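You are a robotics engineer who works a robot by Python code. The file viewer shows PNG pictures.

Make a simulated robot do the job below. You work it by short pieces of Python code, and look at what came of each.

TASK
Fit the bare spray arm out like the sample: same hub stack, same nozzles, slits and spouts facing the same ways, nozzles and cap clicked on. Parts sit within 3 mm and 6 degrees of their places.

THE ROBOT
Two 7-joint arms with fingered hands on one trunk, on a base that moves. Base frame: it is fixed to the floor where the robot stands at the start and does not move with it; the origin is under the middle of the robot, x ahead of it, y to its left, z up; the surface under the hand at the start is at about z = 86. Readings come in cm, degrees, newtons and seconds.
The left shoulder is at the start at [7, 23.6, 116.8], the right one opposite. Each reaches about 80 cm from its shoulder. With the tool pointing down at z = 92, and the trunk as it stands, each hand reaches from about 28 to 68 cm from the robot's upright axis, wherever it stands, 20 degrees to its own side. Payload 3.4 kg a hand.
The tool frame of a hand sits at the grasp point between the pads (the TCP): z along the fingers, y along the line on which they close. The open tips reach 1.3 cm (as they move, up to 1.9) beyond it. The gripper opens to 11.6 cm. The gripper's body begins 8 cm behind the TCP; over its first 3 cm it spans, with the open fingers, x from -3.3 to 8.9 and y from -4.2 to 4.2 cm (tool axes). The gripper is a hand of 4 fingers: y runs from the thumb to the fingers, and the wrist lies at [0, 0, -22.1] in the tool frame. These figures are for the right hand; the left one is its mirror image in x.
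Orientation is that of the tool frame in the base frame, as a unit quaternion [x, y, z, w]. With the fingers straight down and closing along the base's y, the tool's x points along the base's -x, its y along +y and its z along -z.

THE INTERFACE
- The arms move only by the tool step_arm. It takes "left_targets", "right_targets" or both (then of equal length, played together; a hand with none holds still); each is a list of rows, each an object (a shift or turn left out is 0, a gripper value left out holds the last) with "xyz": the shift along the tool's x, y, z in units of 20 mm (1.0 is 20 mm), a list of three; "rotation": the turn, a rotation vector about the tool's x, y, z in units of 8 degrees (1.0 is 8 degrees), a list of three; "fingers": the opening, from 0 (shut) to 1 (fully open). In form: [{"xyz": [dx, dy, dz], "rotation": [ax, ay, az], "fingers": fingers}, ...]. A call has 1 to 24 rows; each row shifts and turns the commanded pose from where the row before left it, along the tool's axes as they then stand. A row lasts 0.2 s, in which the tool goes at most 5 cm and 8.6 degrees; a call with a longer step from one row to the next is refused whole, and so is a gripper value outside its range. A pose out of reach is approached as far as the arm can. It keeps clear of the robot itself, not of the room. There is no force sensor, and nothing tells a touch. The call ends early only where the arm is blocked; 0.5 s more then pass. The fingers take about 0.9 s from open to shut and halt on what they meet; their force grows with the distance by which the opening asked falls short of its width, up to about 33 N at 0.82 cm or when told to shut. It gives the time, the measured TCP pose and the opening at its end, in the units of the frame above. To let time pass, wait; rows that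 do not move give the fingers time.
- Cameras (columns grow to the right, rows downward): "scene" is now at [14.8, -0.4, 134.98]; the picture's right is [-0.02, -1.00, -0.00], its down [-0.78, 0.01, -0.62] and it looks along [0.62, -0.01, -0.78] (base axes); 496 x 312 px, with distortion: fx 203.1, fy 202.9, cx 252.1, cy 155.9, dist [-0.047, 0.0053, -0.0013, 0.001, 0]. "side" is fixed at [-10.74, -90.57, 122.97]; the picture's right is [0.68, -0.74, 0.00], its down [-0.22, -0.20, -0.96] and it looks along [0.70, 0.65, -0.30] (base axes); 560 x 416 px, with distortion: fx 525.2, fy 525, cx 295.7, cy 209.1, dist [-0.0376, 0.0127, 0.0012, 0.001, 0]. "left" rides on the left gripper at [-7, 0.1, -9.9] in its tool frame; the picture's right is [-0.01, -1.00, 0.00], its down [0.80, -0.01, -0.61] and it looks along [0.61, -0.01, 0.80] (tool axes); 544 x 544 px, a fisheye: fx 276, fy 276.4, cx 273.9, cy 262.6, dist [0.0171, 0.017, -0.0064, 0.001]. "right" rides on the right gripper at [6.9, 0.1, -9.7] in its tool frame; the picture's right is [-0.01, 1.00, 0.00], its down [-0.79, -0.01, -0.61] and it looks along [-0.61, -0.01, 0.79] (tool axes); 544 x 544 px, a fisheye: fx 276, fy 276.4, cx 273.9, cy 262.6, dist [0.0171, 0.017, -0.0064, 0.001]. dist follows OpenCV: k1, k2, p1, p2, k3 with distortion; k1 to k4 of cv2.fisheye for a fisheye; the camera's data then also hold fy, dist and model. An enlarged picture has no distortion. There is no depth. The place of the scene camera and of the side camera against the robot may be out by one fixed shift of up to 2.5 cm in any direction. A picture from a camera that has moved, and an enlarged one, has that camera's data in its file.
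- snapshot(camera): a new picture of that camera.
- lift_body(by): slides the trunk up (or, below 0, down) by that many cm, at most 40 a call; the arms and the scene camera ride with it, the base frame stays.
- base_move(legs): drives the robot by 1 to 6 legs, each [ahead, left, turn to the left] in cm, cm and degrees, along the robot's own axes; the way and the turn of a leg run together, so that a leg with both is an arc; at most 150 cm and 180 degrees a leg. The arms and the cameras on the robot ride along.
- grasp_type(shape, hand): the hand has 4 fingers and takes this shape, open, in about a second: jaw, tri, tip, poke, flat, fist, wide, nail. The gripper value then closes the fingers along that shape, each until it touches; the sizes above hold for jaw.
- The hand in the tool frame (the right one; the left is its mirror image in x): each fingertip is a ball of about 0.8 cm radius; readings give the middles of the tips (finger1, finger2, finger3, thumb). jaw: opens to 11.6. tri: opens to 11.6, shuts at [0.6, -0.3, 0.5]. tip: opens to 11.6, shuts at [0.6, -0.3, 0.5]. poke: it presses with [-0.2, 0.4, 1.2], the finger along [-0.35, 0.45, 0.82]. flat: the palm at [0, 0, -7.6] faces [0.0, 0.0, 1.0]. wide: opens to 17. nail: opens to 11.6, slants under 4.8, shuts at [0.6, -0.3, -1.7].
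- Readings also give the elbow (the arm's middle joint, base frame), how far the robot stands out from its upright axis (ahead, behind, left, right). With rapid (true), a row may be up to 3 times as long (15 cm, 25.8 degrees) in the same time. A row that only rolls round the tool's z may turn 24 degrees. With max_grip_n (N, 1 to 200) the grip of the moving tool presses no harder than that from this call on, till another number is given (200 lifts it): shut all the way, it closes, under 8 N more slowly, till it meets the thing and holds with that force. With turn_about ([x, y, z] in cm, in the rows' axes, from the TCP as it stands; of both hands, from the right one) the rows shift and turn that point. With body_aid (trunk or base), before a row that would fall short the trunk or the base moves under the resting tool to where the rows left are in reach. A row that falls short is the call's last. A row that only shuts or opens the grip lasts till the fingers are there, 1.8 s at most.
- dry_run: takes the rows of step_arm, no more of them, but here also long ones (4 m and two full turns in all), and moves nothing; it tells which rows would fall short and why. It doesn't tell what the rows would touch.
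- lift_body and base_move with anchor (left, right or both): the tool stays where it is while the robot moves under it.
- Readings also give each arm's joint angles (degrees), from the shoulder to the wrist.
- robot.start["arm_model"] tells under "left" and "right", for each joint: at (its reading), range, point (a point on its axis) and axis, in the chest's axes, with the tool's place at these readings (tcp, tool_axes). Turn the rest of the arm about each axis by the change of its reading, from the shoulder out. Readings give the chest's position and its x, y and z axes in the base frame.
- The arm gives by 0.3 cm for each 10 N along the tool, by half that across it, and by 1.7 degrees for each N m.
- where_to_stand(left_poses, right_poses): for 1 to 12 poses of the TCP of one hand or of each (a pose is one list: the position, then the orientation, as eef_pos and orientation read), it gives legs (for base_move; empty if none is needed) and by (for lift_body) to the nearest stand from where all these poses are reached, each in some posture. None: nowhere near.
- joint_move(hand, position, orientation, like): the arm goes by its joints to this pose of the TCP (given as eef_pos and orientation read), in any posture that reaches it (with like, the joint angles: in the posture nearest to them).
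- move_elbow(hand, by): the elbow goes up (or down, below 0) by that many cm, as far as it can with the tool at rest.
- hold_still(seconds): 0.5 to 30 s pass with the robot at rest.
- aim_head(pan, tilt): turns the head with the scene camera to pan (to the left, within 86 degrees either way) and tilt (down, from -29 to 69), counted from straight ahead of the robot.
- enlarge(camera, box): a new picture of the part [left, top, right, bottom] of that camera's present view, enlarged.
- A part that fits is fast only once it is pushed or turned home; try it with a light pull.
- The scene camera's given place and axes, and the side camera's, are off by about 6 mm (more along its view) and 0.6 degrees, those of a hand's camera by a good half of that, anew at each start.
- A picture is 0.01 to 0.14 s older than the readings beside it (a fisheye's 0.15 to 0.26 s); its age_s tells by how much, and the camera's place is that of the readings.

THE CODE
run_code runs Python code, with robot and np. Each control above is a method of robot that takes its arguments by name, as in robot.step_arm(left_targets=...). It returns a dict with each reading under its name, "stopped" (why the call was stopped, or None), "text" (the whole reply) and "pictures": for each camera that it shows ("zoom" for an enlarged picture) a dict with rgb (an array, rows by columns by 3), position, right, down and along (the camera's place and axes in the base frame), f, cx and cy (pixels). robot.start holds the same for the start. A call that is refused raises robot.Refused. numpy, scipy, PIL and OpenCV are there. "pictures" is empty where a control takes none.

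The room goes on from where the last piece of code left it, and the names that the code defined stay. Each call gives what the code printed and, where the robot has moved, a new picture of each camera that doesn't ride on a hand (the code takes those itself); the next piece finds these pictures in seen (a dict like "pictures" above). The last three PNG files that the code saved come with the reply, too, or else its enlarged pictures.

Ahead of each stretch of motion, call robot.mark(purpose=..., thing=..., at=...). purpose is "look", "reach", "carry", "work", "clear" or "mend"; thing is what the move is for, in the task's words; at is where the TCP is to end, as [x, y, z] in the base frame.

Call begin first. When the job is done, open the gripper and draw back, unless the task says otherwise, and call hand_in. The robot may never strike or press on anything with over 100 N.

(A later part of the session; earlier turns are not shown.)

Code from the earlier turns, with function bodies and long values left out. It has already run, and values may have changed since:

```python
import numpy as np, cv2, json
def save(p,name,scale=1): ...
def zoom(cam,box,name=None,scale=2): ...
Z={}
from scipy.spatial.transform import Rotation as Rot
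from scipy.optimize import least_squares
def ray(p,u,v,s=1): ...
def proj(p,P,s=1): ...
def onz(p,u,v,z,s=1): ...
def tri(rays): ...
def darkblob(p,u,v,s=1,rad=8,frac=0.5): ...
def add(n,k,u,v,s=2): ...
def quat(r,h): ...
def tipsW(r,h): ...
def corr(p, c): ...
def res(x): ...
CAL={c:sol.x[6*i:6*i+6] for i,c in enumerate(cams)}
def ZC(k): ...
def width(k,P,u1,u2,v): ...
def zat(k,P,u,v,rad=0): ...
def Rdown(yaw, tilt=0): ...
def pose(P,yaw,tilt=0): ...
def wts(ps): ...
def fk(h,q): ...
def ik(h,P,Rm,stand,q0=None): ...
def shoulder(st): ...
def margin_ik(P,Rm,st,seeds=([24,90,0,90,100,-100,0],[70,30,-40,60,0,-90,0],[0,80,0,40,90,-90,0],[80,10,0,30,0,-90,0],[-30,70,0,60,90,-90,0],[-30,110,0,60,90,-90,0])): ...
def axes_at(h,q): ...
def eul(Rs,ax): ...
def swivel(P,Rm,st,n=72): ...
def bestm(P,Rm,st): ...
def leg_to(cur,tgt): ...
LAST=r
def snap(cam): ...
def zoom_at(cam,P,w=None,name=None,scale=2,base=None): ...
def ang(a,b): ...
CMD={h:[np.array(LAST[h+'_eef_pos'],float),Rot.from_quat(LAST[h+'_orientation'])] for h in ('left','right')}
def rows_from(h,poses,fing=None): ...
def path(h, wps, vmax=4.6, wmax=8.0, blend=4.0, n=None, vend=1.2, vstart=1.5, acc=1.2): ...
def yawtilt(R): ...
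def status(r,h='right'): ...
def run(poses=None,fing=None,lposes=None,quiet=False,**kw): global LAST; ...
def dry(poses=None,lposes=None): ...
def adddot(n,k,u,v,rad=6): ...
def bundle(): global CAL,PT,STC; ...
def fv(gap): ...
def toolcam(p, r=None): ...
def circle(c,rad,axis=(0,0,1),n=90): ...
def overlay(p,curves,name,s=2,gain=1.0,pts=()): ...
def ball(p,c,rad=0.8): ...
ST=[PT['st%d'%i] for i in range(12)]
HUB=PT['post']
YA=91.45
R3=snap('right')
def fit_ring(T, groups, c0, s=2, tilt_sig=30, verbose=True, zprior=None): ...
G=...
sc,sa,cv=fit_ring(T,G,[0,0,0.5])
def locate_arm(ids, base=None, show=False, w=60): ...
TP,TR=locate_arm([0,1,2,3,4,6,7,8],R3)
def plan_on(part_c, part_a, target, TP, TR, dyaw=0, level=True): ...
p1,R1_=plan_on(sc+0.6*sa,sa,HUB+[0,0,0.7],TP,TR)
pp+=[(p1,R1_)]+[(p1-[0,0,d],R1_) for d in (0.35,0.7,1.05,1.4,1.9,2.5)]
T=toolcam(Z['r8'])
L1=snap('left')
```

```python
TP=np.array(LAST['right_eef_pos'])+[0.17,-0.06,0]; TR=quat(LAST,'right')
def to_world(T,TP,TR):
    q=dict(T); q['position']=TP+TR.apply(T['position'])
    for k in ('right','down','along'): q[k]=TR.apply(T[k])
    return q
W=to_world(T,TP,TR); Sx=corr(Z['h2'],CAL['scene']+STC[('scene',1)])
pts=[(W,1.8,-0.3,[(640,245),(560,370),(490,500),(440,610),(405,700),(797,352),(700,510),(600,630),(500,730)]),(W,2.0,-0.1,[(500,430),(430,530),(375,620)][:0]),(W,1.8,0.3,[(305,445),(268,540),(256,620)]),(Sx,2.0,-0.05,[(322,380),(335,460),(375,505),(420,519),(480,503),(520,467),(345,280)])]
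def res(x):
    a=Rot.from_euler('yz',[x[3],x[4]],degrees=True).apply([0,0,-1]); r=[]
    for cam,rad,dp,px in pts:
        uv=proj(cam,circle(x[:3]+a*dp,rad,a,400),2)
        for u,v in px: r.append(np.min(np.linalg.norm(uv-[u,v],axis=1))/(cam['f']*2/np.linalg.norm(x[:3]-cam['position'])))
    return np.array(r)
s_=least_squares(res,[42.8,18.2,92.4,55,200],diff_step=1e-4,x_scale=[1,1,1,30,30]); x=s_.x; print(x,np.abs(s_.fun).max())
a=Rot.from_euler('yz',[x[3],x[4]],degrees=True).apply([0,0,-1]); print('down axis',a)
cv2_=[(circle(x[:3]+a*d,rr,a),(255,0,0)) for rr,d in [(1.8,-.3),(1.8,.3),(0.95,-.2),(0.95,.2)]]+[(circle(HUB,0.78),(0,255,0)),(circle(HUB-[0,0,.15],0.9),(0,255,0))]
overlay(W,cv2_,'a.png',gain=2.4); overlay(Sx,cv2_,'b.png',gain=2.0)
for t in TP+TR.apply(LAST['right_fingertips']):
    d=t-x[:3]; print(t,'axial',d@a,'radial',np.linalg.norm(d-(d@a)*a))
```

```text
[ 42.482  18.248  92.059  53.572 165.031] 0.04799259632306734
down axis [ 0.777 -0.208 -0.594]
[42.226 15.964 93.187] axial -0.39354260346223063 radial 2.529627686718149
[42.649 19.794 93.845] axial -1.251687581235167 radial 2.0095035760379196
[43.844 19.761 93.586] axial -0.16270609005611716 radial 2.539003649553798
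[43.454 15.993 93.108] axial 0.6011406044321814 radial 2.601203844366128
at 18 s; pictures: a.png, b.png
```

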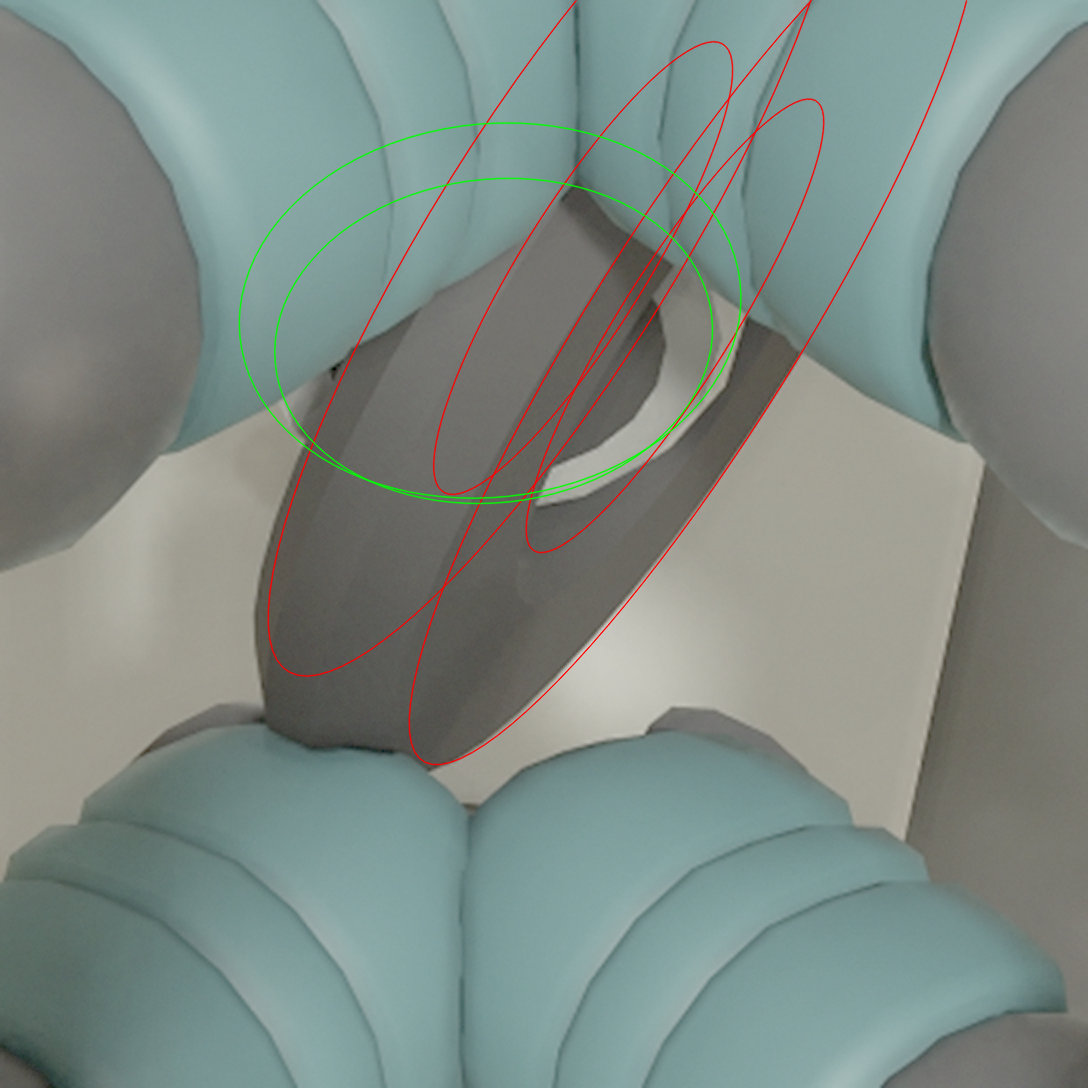

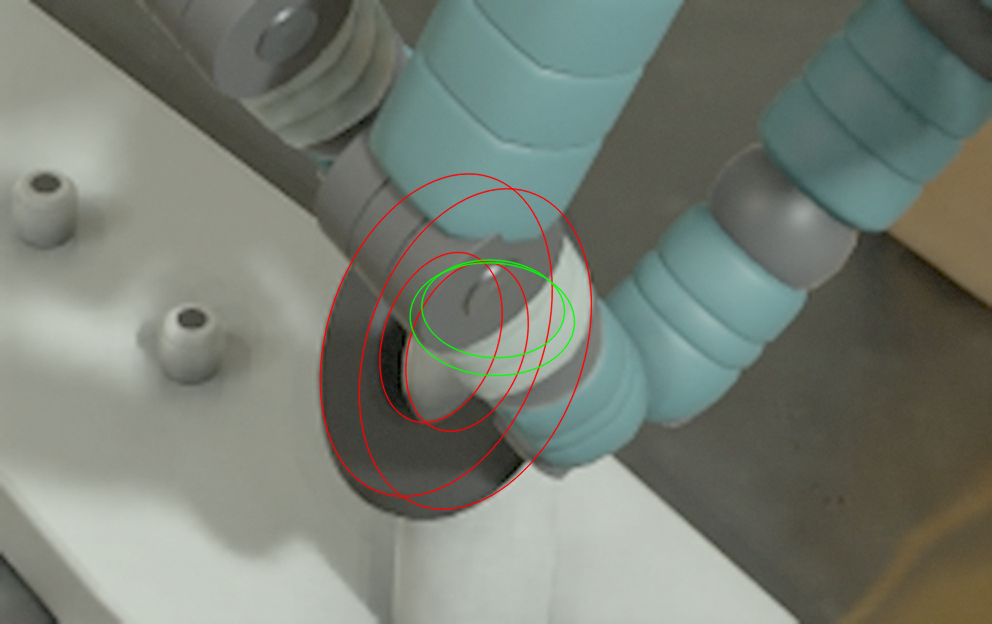

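```python
robot.mark(purpose='mend',thing='black seal hooked on the hub post',at=[44.3,18.2,93.5])
c,Rc=CMD['right']
r=run([(c+[0,0,0.9],Rc),(c+[0,0,1.6],Rc),(c+[0,0,1.9],Rc)])
def hubviews(w=36):
    global T
    Z['r8']=zoom('right',[215,200,335,320]); T=toolcam(Z['r8']); overlay(T,[],'a.png',gain=2.2)
    Z['h2']=zoom_at('scene',HUB+[0,0,0],w=w); overlay(Z['h2'],[],'b.png',gain=2.0)
hubviews(); print(tipsW(LAST,'right'))
```

```text
t 18.8 stopped None pos [43.11, 17.93, 93.9] err [0.09 0.1  0.26] yaw,lean (np.float64(90.86), array([-4.93,  8.5 ])) gap 0.0 q [76.8, 16.3, -68.5, 63.3, 73.9, -90.3, -81.0] elbow [47.41, -15.78, 111.95] chest z 116.94
  tips [[1.84, 0.88, 0.51], [-1.86, 0.52, 0.33], [-1.85, -0.78, 0.4], [1.9, -0.33, 0.36]]
[[42.217 16.163 93.194]
 [42.536 19.803 93.897]
 [43.825 19.84  93.719]
 [43.436 16.114 93.233]]
at 19 s; pictures: scene, side, a.png, b.png
```

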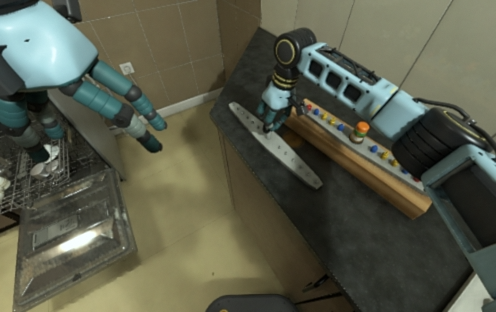

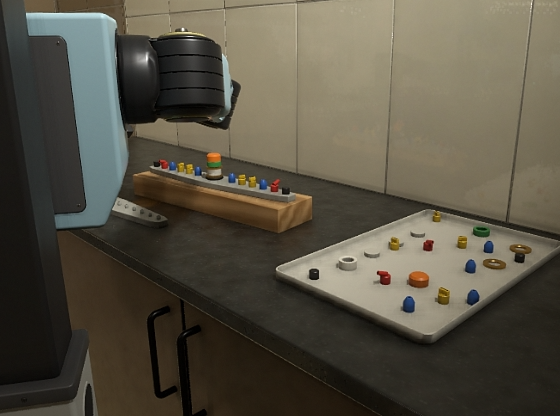

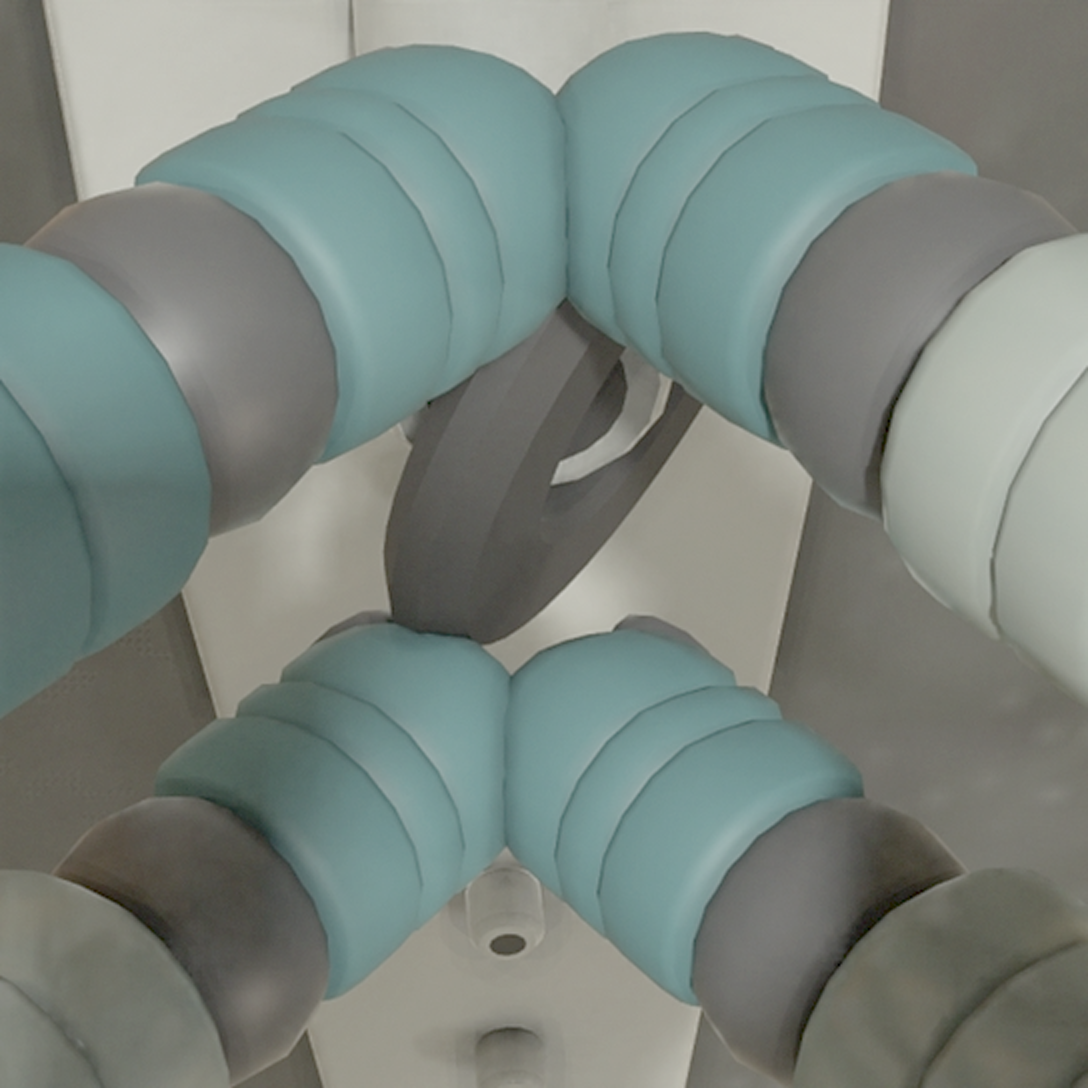

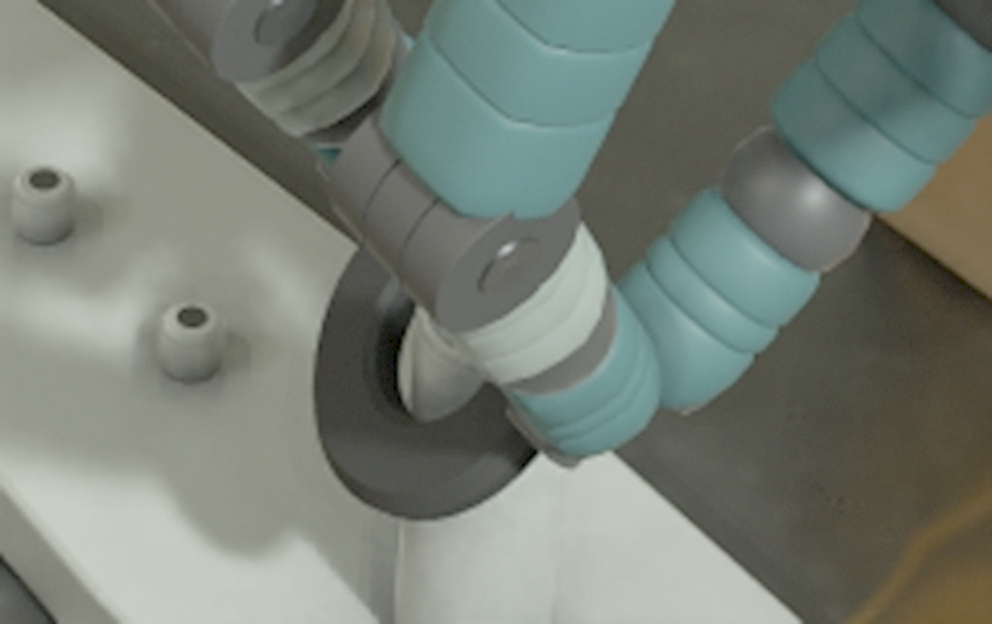

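```python
c,Rc=CMD['right']
r=run([(c+[0.2,0.03,0],Rc),(c+[0.4,0.06,0],Rc),(c+[0.6,0.1,-0.03],Rc)])
hubviews(); print(tipsW(LAST,'right'))
```

```text
t 20.0 stopped None pos [43.55, 17.96, 93.8] err [-0.07  0.03  0.19] yaw,lean (np.float64(90.94), array([-4.94,  8.51])) gap 0.0 q [76.7, 16.4, -68.4, 62.7, 73.9, -90.1, -81.9] elbow [47.02, -15.51, 111.84] chest z 116.92
  tips [[1.88, 0.77, 0.51], [-1.86, 0.52, 0.33], [-1.92, -0.59, 0.45], [1.9, -0.33, 0.36]]
[[42.769 16.155 93.079]
 [42.973 19.833 93.798]
 [44.068 19.942 93.597]
 [43.878 16.145 93.132]]
at 20 s; pictures: scene, side, a.png, b.png
```

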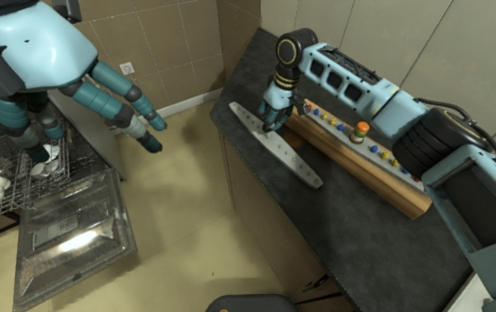

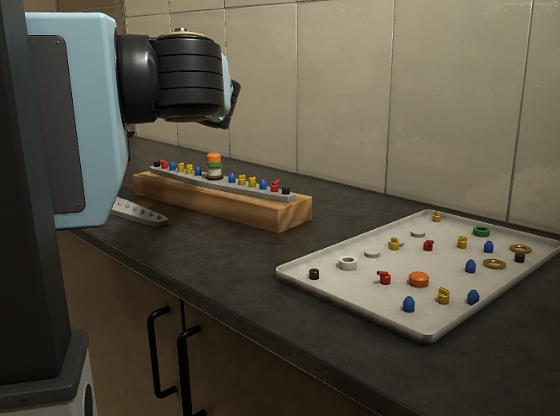

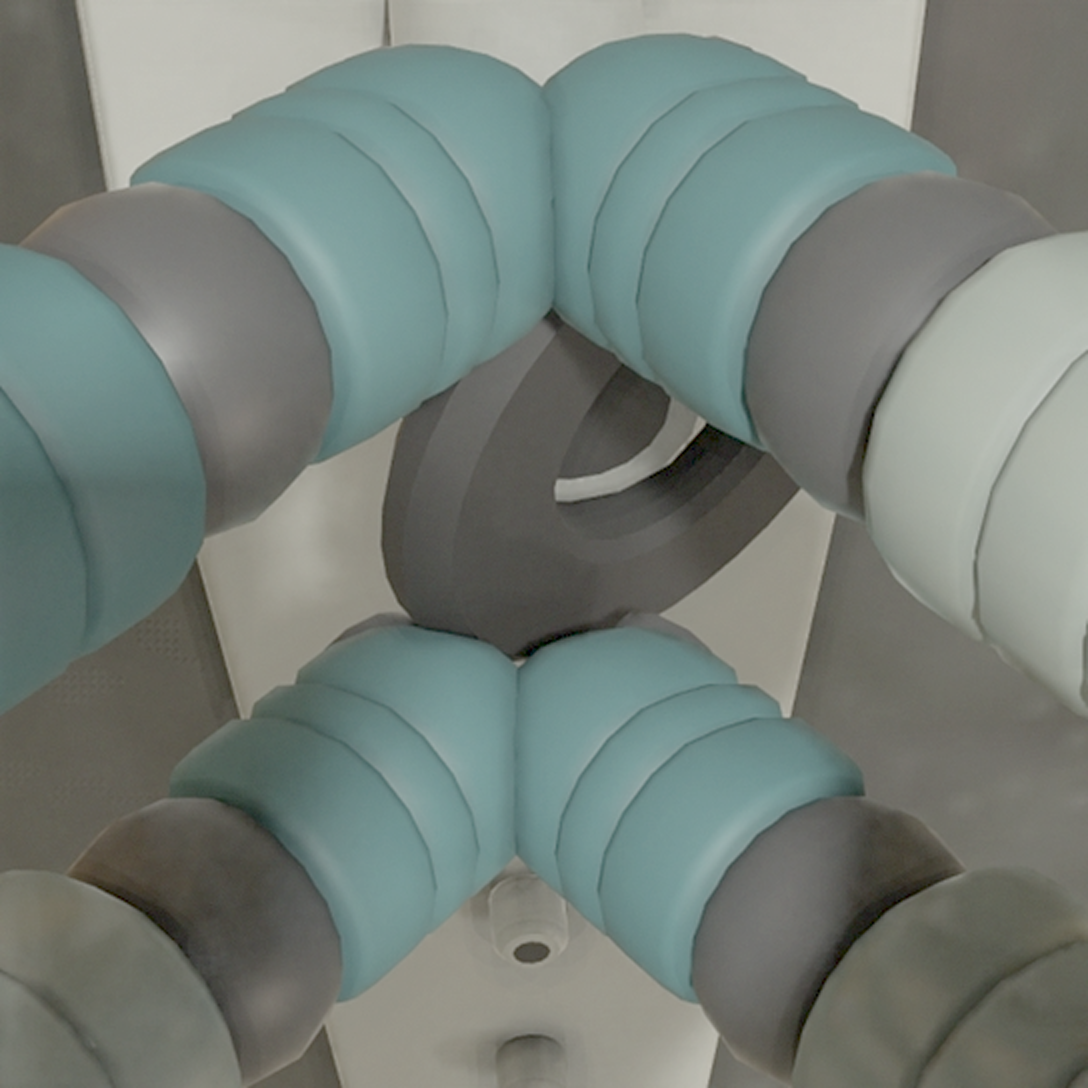

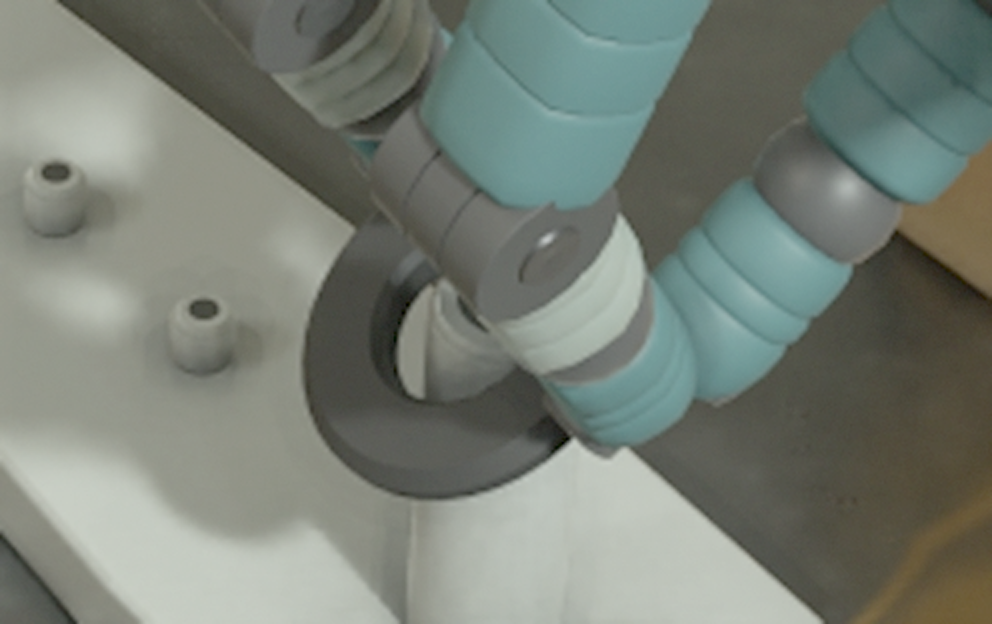

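```python
def fitseal(hp,sp,x0):
    TP=np.array(LAST['right_eef_pos'])+[0.17,-0.06,0]; TR=quat(LAST,'right')
    W=to_world(T,TP,TR); Sx=corr(Z['h2'],CAL['scene']+STC[('scene',1)])
    pts=[(W,*g) for g in hp]+[(Sx,*g) for g in sp]
    def ax(x):
        a=np.array([np.tan(np.radians(x[3])),np.tan(np.radians(x[4])),-1]); return a/np.linalg.norm(a)
    def res(x):
        a=ax(x); r=[]
        for cam,rad,dp,px in pts:
            uv=proj(cam,circle(x[:3]+a*dp,rad,a,1500),2)
            for u,v in px: r.append(np.min(np.linalg.norm(uv-[u,v],axis=1))/(cam['f']*2/np.linalg.norm(x[:3]-cam['position'])))
        return np.array(r)
    s_=least_squares(res,x0,x_scale=[1,1,1,30,30]); x=s_.x; a=ax(x); print(x,np.abs(s_.fun).max())
    cv=[(circle(x[:3]+a*d,rr,a),(255,0,0)) for rr,d in [(1.8,-.3),(2,-.1),(1.06,-.3),(0.95,.2)]]+[(circle(HUB,0.78),(0,255,0)),(circle(HUB-[0,0,.15],0.9),(0,255,0))]
    overlay(W,cv,'a.png',gain=2.4); overlay(Sx,cv,'b.png',gain=2.0)
    for t in TP+TR.apply(LAST['right_fingertips']):
        d=t-x[:3]; print(t,'axial',d@a,'radial',np.linalg.norm(d-(d@a)*a))
fitseal([(1.8,-.3,[(553,335),(500,410),(468,480),(455,560),(462,615),(795,495),(740,555),(670,607)]),(1.06,-.3,[(610,558),(680,528),(740,470),(565,535)]),(2,-.1,[(480,380),(425,460),(405,540),(410,605)])],[(2,0.05,[(304,370),(330,455),(380,489),(440,499),(520,475),(560,445)]),(1.8,-.3,[(320,300),(350,245)])],[42.5,18.2,92.3,35,-10])
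```

```text
[42.758 18.505 91.961 34.359 -5.616] 0.09099811970887735
[42.939 16.095 93.079] axial -0.6228999412634297 radial 2.588621818490505
[43.143 19.773 93.798] axial -1.397325141679166 radial 1.782992354983883
[44.238 19.882 93.597] axial -0.6249868382041279 radial 2.5244328082210745
[44.048 16.085 93.132] axial -0.042307332727400705 radial 2.9819291994587047
at 20 s; pictures: a.png, b.png
```

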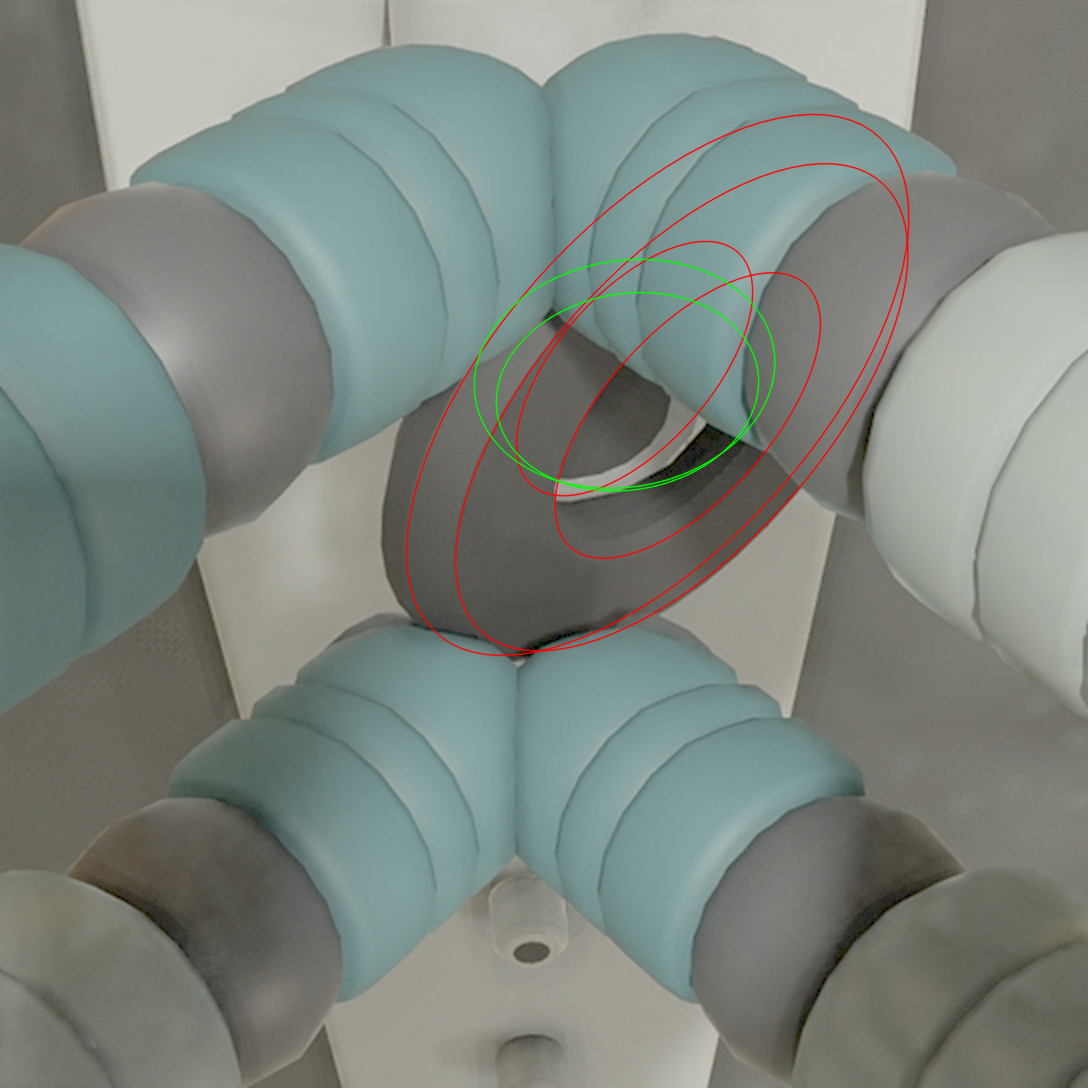

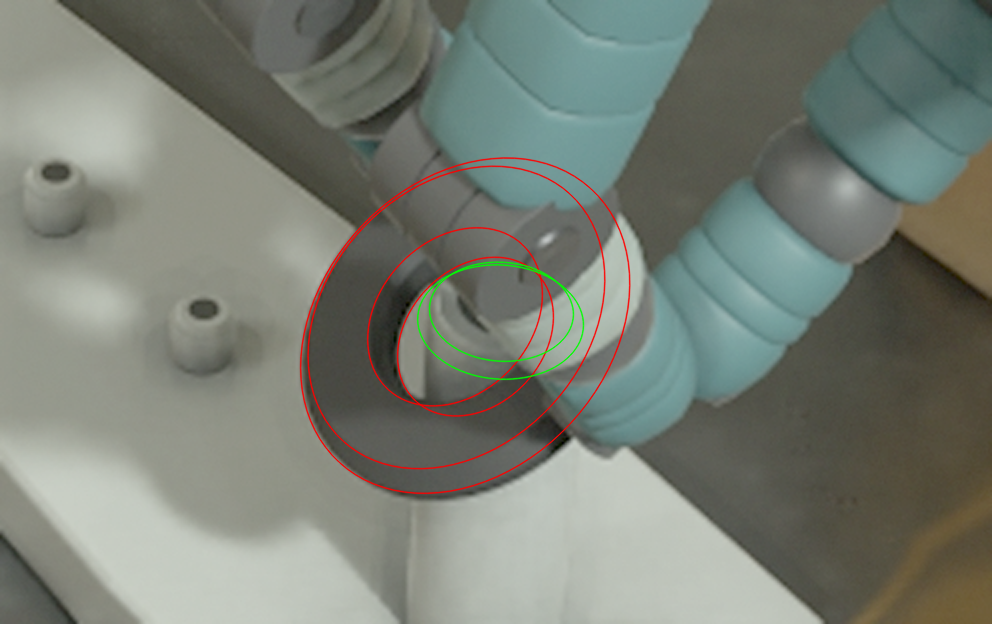

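```python
c,Rc=CMD['right']
r=run([(c+[0.23,0,-0.06],Rc),(c+[0.46,0,-0.13],Rc),(c+[0.7,0,-0.22],Rc)])
hubviews(); print(tipsW(LAST,'right'))
```

```text
t 21.0 stopped None pos [44.07, 18.12, 93.76] err [-0.25  0.19  0.37] yaw,lean (np.float64(91.02), array([-4.95,  8.5 ])) gap 0.0 q [76.8, 16.5, -68.3, 61.4, 73.9, -89.9, -83.3] elbow [47.7, -15.73, 111.76] chest z 116.97
  tips [[1.88, 0.77, 0.51], [-1.93, 0.64, 0.42], [-1.9, -0.51, 0.32], [1.9, -0.33, 0.36]]
[[43.292 16.314 93.039]
 [43.362 20.071 93.689]
 [44.517 20.061 93.688]
 [44.401 16.305 93.092]]
at 21 s; pictures: scene, side, a.png, b.png
```

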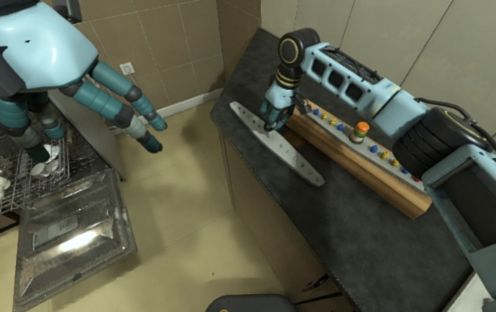

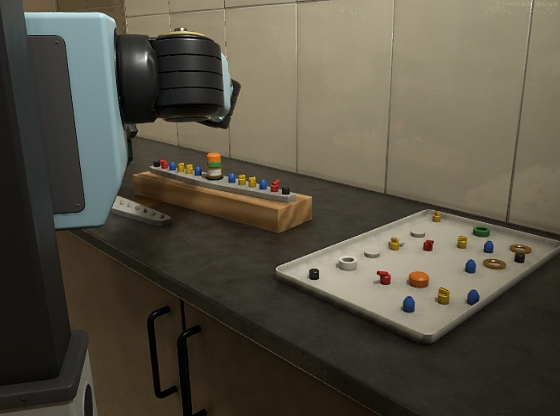

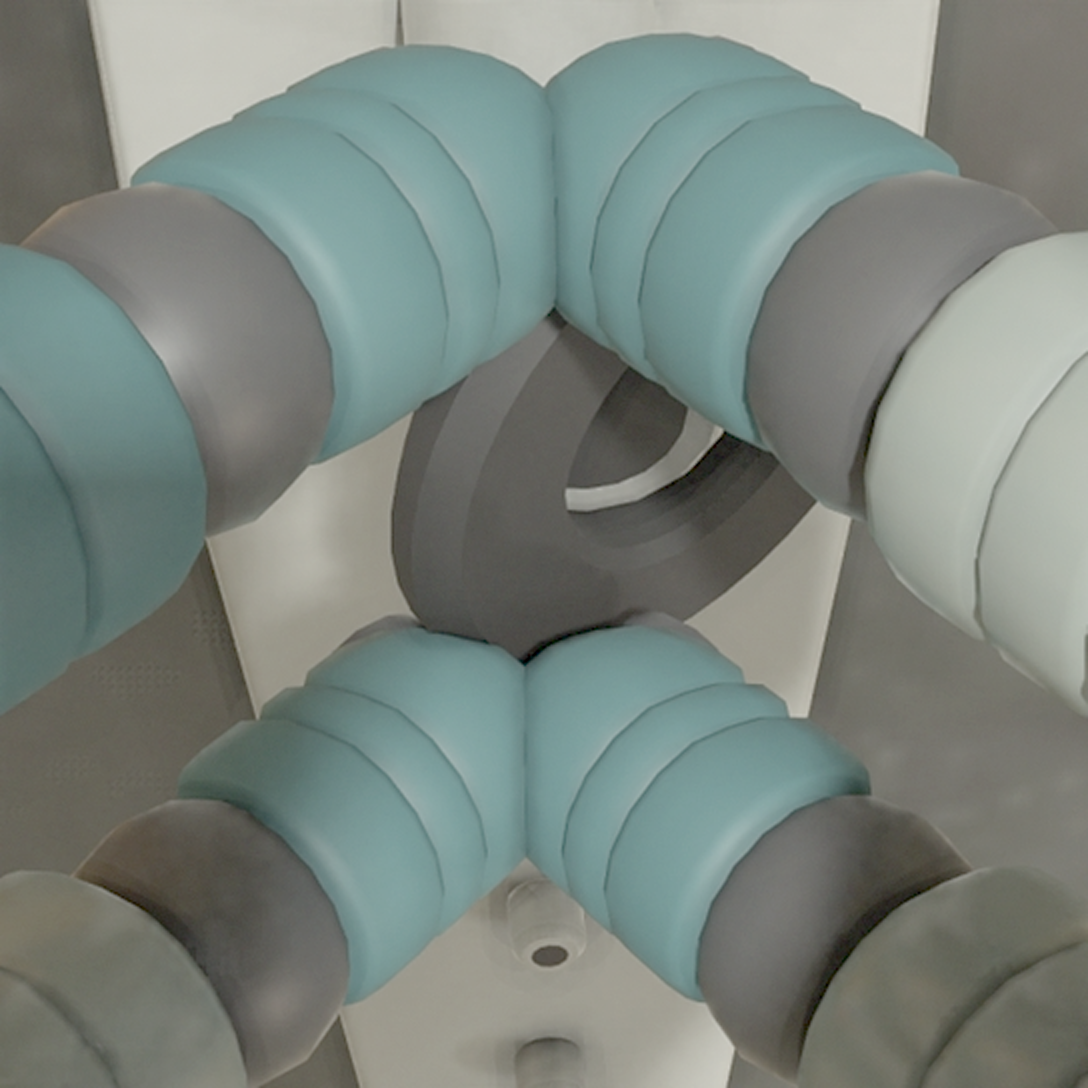

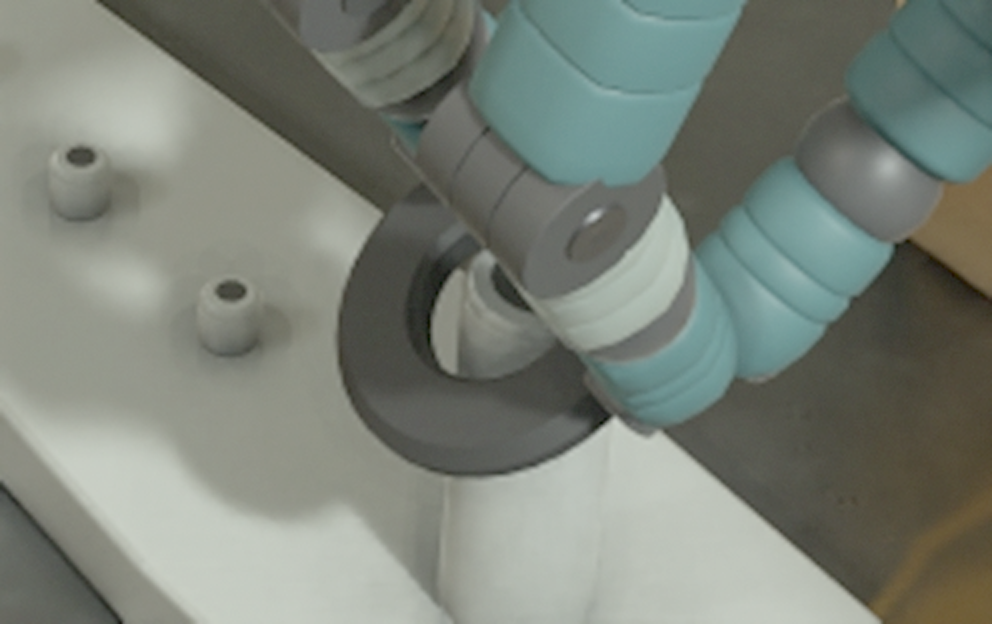

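```python
c,Rc=CMD['right']
c2=c+[-0.2,0.08,0.36]
r=run([(c2,Rc),(c2+[0.1,-0.25,0.03],Rc),(c2+[0.25,-0.55,0.03],Rc),(c2+[0.4,-0.9,0.03],Rc)])
hubviews(); print(tipsW(LAST,'right'))
```

```text
t 22.4 stopped None pos [44.67, 17.21, 93.77] err [ 0.15  0.1  -0.01] yaw,lean (np.float64(90.87), array([-4.77,  8.51])) gap 0.0 q [77.8, 19.0, -70.2, 64.7, 76.0, -89.6, -81.9] elbow [48.44, -16.43, 111.98] chest z 116.67
  tips [[1.88, 0.77, 0.51], [-1.93, 0.64, 0.42], [-1.9, -0.51, 0.32], [1.9, -0.33, 0.36]]
[[43.888 15.406 93.047]
 [43.968 19.163 93.697]
 [45.123 19.15  93.699]
 [44.997 15.394 93.103]]
at 22 s; pictures: scene, side, a.png, b.png
```

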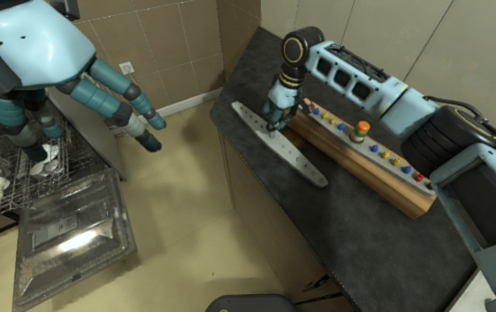

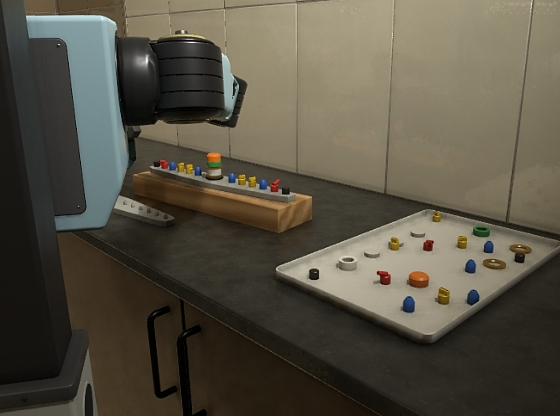

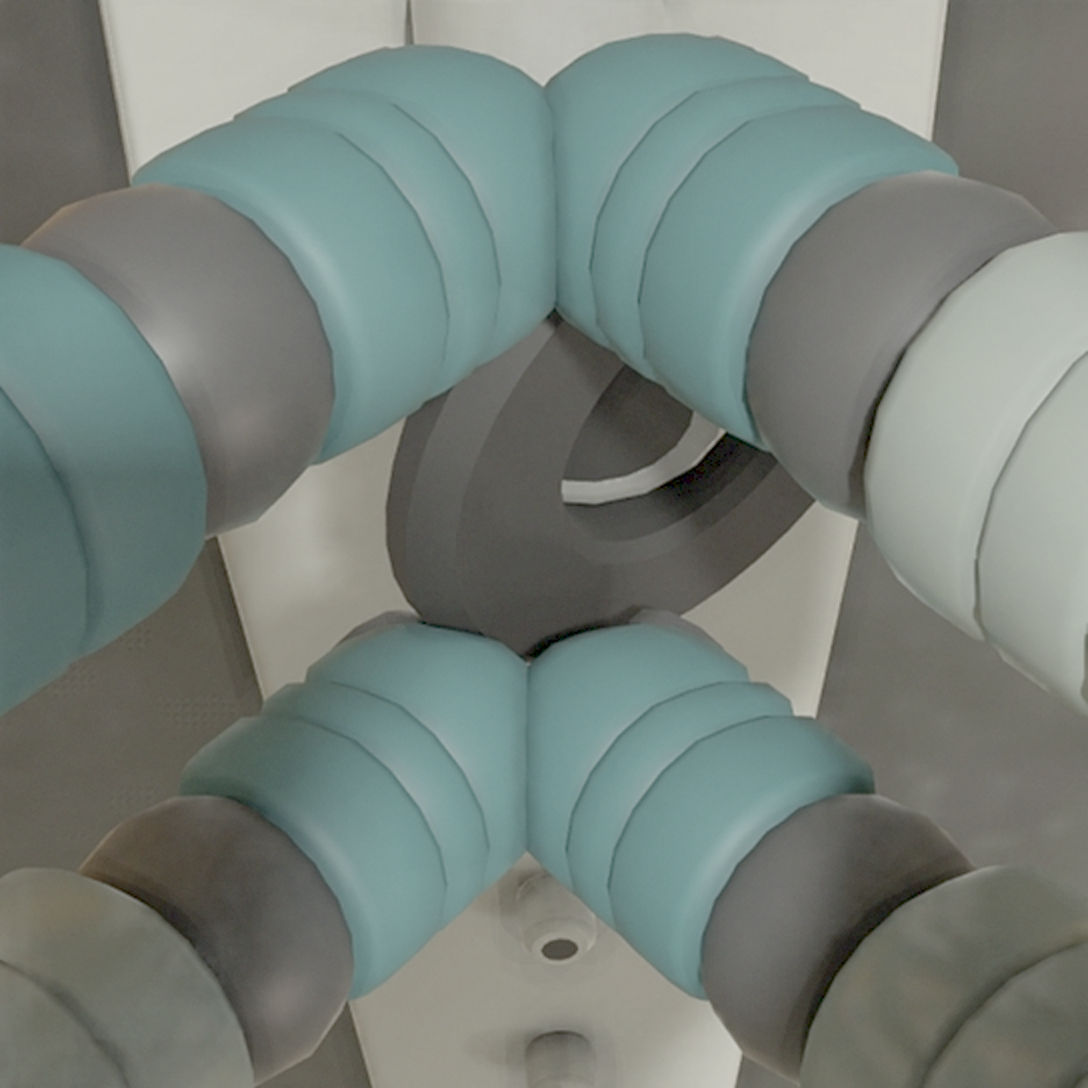

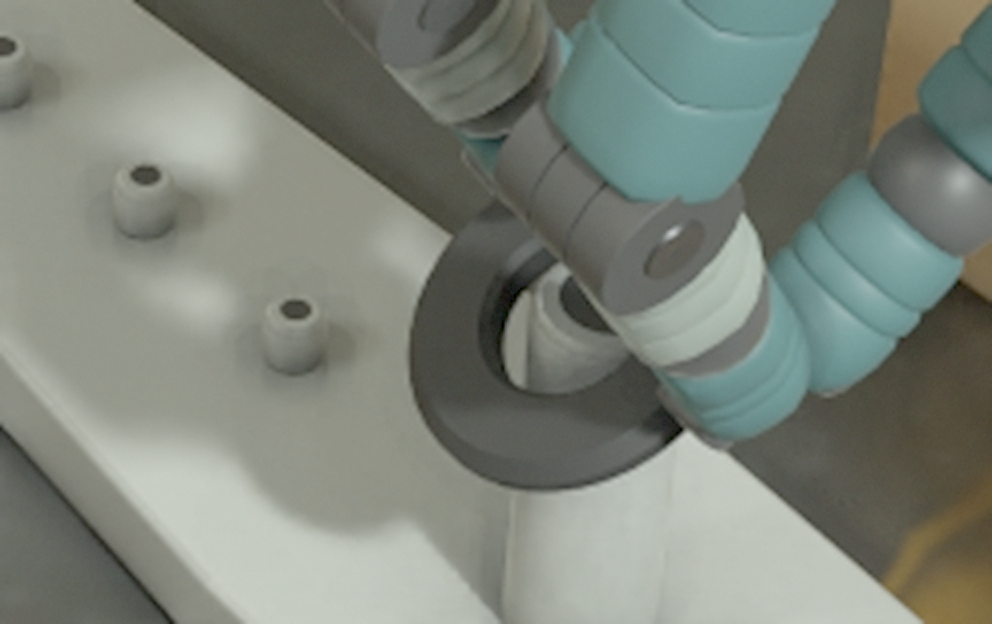

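```python
SS=np.array([20.4,17.4,14.4,11.4,8.4,5.4,-5.4,-8.4,-11.4,-14.4,-17.4,-20.4]); ZST=88.11
def set_arm(x,y,a):
    global ARM,ST,HUB,YA
    ARM=np.array([x,y,a]); YA=90+a; u=np.array([np.cos(np.radians(YA)),np.sin(np.radians(YA))])
    ST=[np.array([x+s*u[0],y+s*u[1],ZST]) for s in SS]; HUB=np.array([x,y,92.3])
ARM0=np.array([42.99,18.22,1.45])
def dots(q,z,rad=0.2):
    # dark round holes in an enlarged picture, dropped on the plane z
    g=cv2.GaussianBlur(q['rgb'].astype(np.float32).mean(2),(0,0),0.8)
    o,d=ray(q,g.shape[1]/2,g.shape[0]/2); dist=(z-o[2])/d[2]; rp=rad*q['f']/(dist*(d@q['along']))
    lg=np.log(g+3); dog=cv2.GaussianBlur(lg,(0,0),rp*0.55)-cv2.GaussianBlur(lg,(0,0),rp*1.1)
    mn=cv2.erode(dog,np.ones((int(rp*4)|1,)*2)); out=[]
    yy,xx=np.mgrid[:g.shape[0],:g.shape[1]]
    for iy,ix in zip(*np.where((dog==mn)&(dog<-0.1))):
        dd_=np.hypot(xx-ix,yy-iy); m=dd_<rp*1.45; lo_=np.percentile(g[m],5); hi_=np.percentile(g[m],85)
        n,lab=cv2.connectedComponents(((g<(lo_+hi_)/2)&(dd_<rp*2.2)).astype(np.uint8)); mm=lab==lab[iy,ix]
        if lab[iy,ix]==0 or dd_[mm].max()>rp*1.7: continue
        out.append(onz(q,xx[mm].mean(),yy[mm].mean(),z))
    return out
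def find_arm(tol=1.4,update=True):
    b=snap('scene'); D=[]
    for i in (1,4,7,10):
        q=corr(zoom_at('scene',ST[i],70,base=b),CAL['scene']+STC[('scene',1)]); D+=dots(q,ZST)
    M=[(int(np.argmin([np.linalg.norm(P-s) for s in ST])),P) for P in D if min(np.linalg.norm(P-s) for s in ST)<tol]
    def res(x):
        u=np.array([np.cos(np.radians(90+x[2])),np.sin(np.radians(90+x[2]))]); return np.concatenate([(x[:2]+SS[i]*u-P[:2])/0.04 for i,P in M])
    s_=least_squares(res,ARM,loss='cauchy'); e=np.linalg.norm(s_.fun.reshape(-1,2),axis=1)*0.04
    print('arm',s_.x,'from stubs',sorted({i for (i,P),k in zip(M,e) if k<0.12}),'median res',round(np.median(e),3))
    if update: set_arm(*s_.x)
    return s_.x
set_arm(44.0,17.4,1.45); find_arm()
TP,TR=locate_arm([0,1,2,3,4,6,7,8]); print('post in tool',TR.inv().apply(HUB-TP))
G=[(1.79,0,0.01,0.001,[(555,328),(505,395),(472,470),(456,550),(466,612),(812,505),(760,555),(690,607)]),
   (1.06,0,0.01,0.001,[(620,565),(690,538),(760,470),(572,542),(565,470),(590,410),(622,368)]),
   (0.95,0.1,0.01,0.01,[(620,541),(690,512),(740,460)]),
   (2.0,0.2,0.01,0.01,[(485,365),(430,445),(408,540),(418,610)]),(2.0,0.4,0.01,0.01,[(405,422),(386,520),(395,585)])]
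sc,sa,cv=fit_ring(T,G,[-0.5,1,1],tilt_sig=300)
hb=TR.inv().apply(HUB-TP); up=TR.inv().apply([0,0,1])
overlay(T,cv+[(circle(hb,0.78,up),(0,255,0)),(circle(hb-0.15*up,0.9,up),(0,255,0))],'a.png',gain=2.2)
print('seal mid',TP+TR.apply(sc+0.3*sa),'axis',TR.apply(sa),'hub',HUB)
```

```text
arm [44.078 17.676  2.152] from stubs [0, 1, 2, 3, 4, 5, 6, 7, 8, 9, 10, 11] median res 0.02
stubs [(0, np.float64(3.74), np.float32(0.23)), (1, np.float64(1.03), np.float32(0.19)), (2, np.float64(0.89), np.float32(0.26)), (3, np.float64(0.89), np.float32(0.24)), (4, np.float64(1.4), np.float32(0.67)), (6, np.float64(0.93), np.float32(0.24)), (7, np.float64(0.81), np.float32(0.6))] used [1, 2, 3, 6] dpose [ 0.197 -0.081 -0.063  0.027 -0.016  0.029] res [ 0.002  0.001 -0.001 -0.001 -0.001  0.     0.    -0.   ]
post in tool [-0.341  0.66   1.533]
top centre [-0.614  1.248  1.733] tilt [ 12.121 -38.39 ] d [ 0.006  0.    -0.029 -0.    -0.006  0.011 -0.001 -0.022  0.002  0.002] rms 2.6258222657522117
seal mid [43.635 17.951 91.94 ] axis [ 0.549 -0.033 -0.835] hub [44.078 17.676 92.3  ]
at 22 s; pictures: a.png
```

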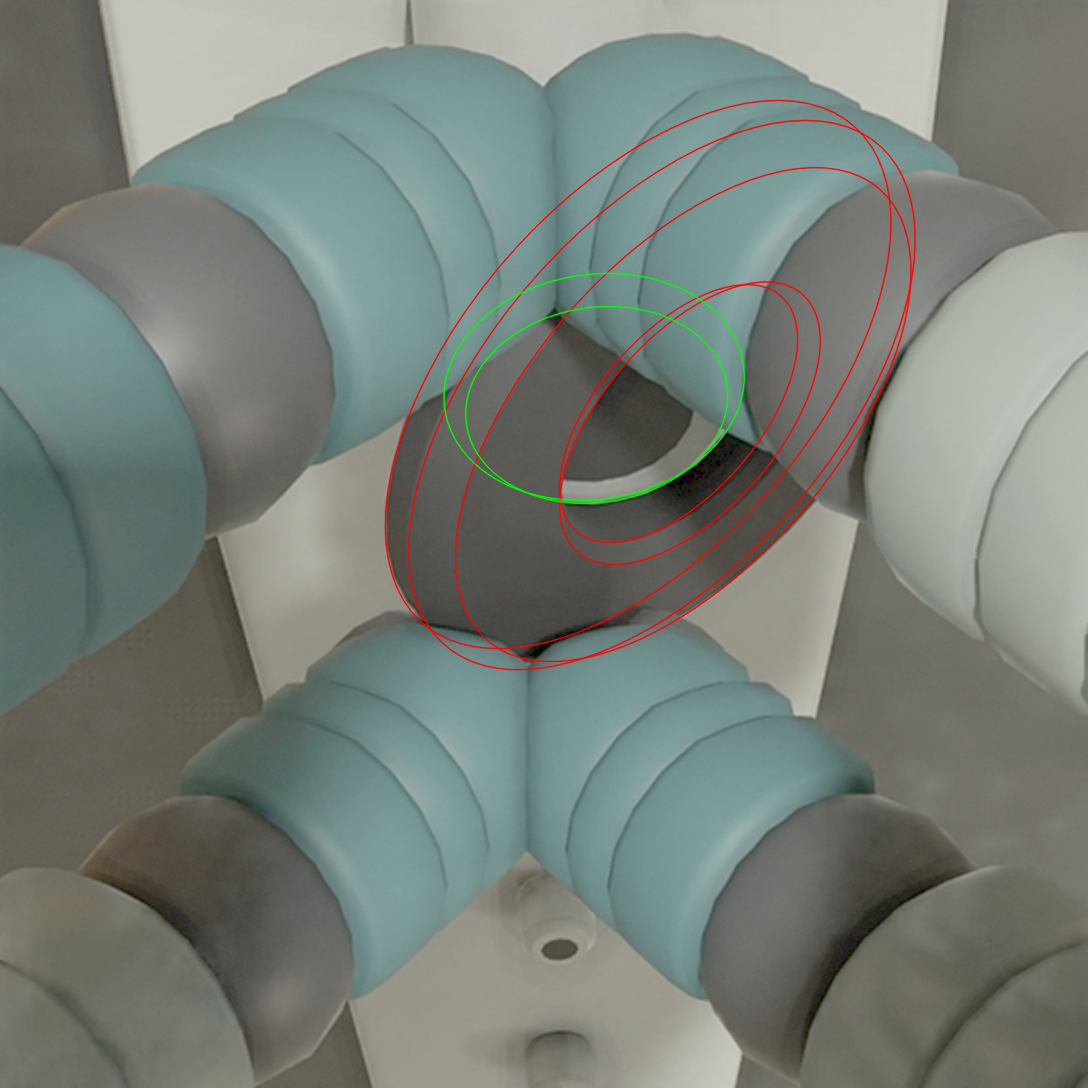

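```python
m0=np.array([43.68,17.70,92.28]); m1=np.array([44.08,17.68,92.33]); c,Rc=CMD['right']; off=c-TP
pp=[]
for f in np.linspace(0,1,9)[1:]:
    Ry=Rot.from_euler('y',30*f,degrees=True)
    pp.append((m0+(m1-m0)*f+Ry.apply(TP-m0)+off,Ry*Rc))
d=dry(pp)
if 'every row' in d['text']:
    r=run(pp); hubviews()
```

```text
every row is in reach
right fingertips at the last pose, as now bent (base frame): [[44.4, 15.4, 92.9], [44.9, 19.2, 93.4], [45.8, 19.2, 92.7], [45.5, 15.4, 92.3]]
t 25.2 stopped None pos [45.49, 17.21, 93.11] err [0.02 0.12 0.06] yaw,lean (np.float64(86.44), array([-32.32,   8.62])) gap 0.0 q [75.3, 12.5, -57.5, 32.9, 93.5, -93.7, -104.6] elbow [46.37, -14.62, 111.03] chest z 116.6
  tips [[1.92, 0.65, 0.48], [-1.93, 0.64, 0.42], [-1.9, -0.51, 0.32], [1.9, -0.33, 0.36]]
at 25 s; pictures: scene, side, a.png, b.png
```

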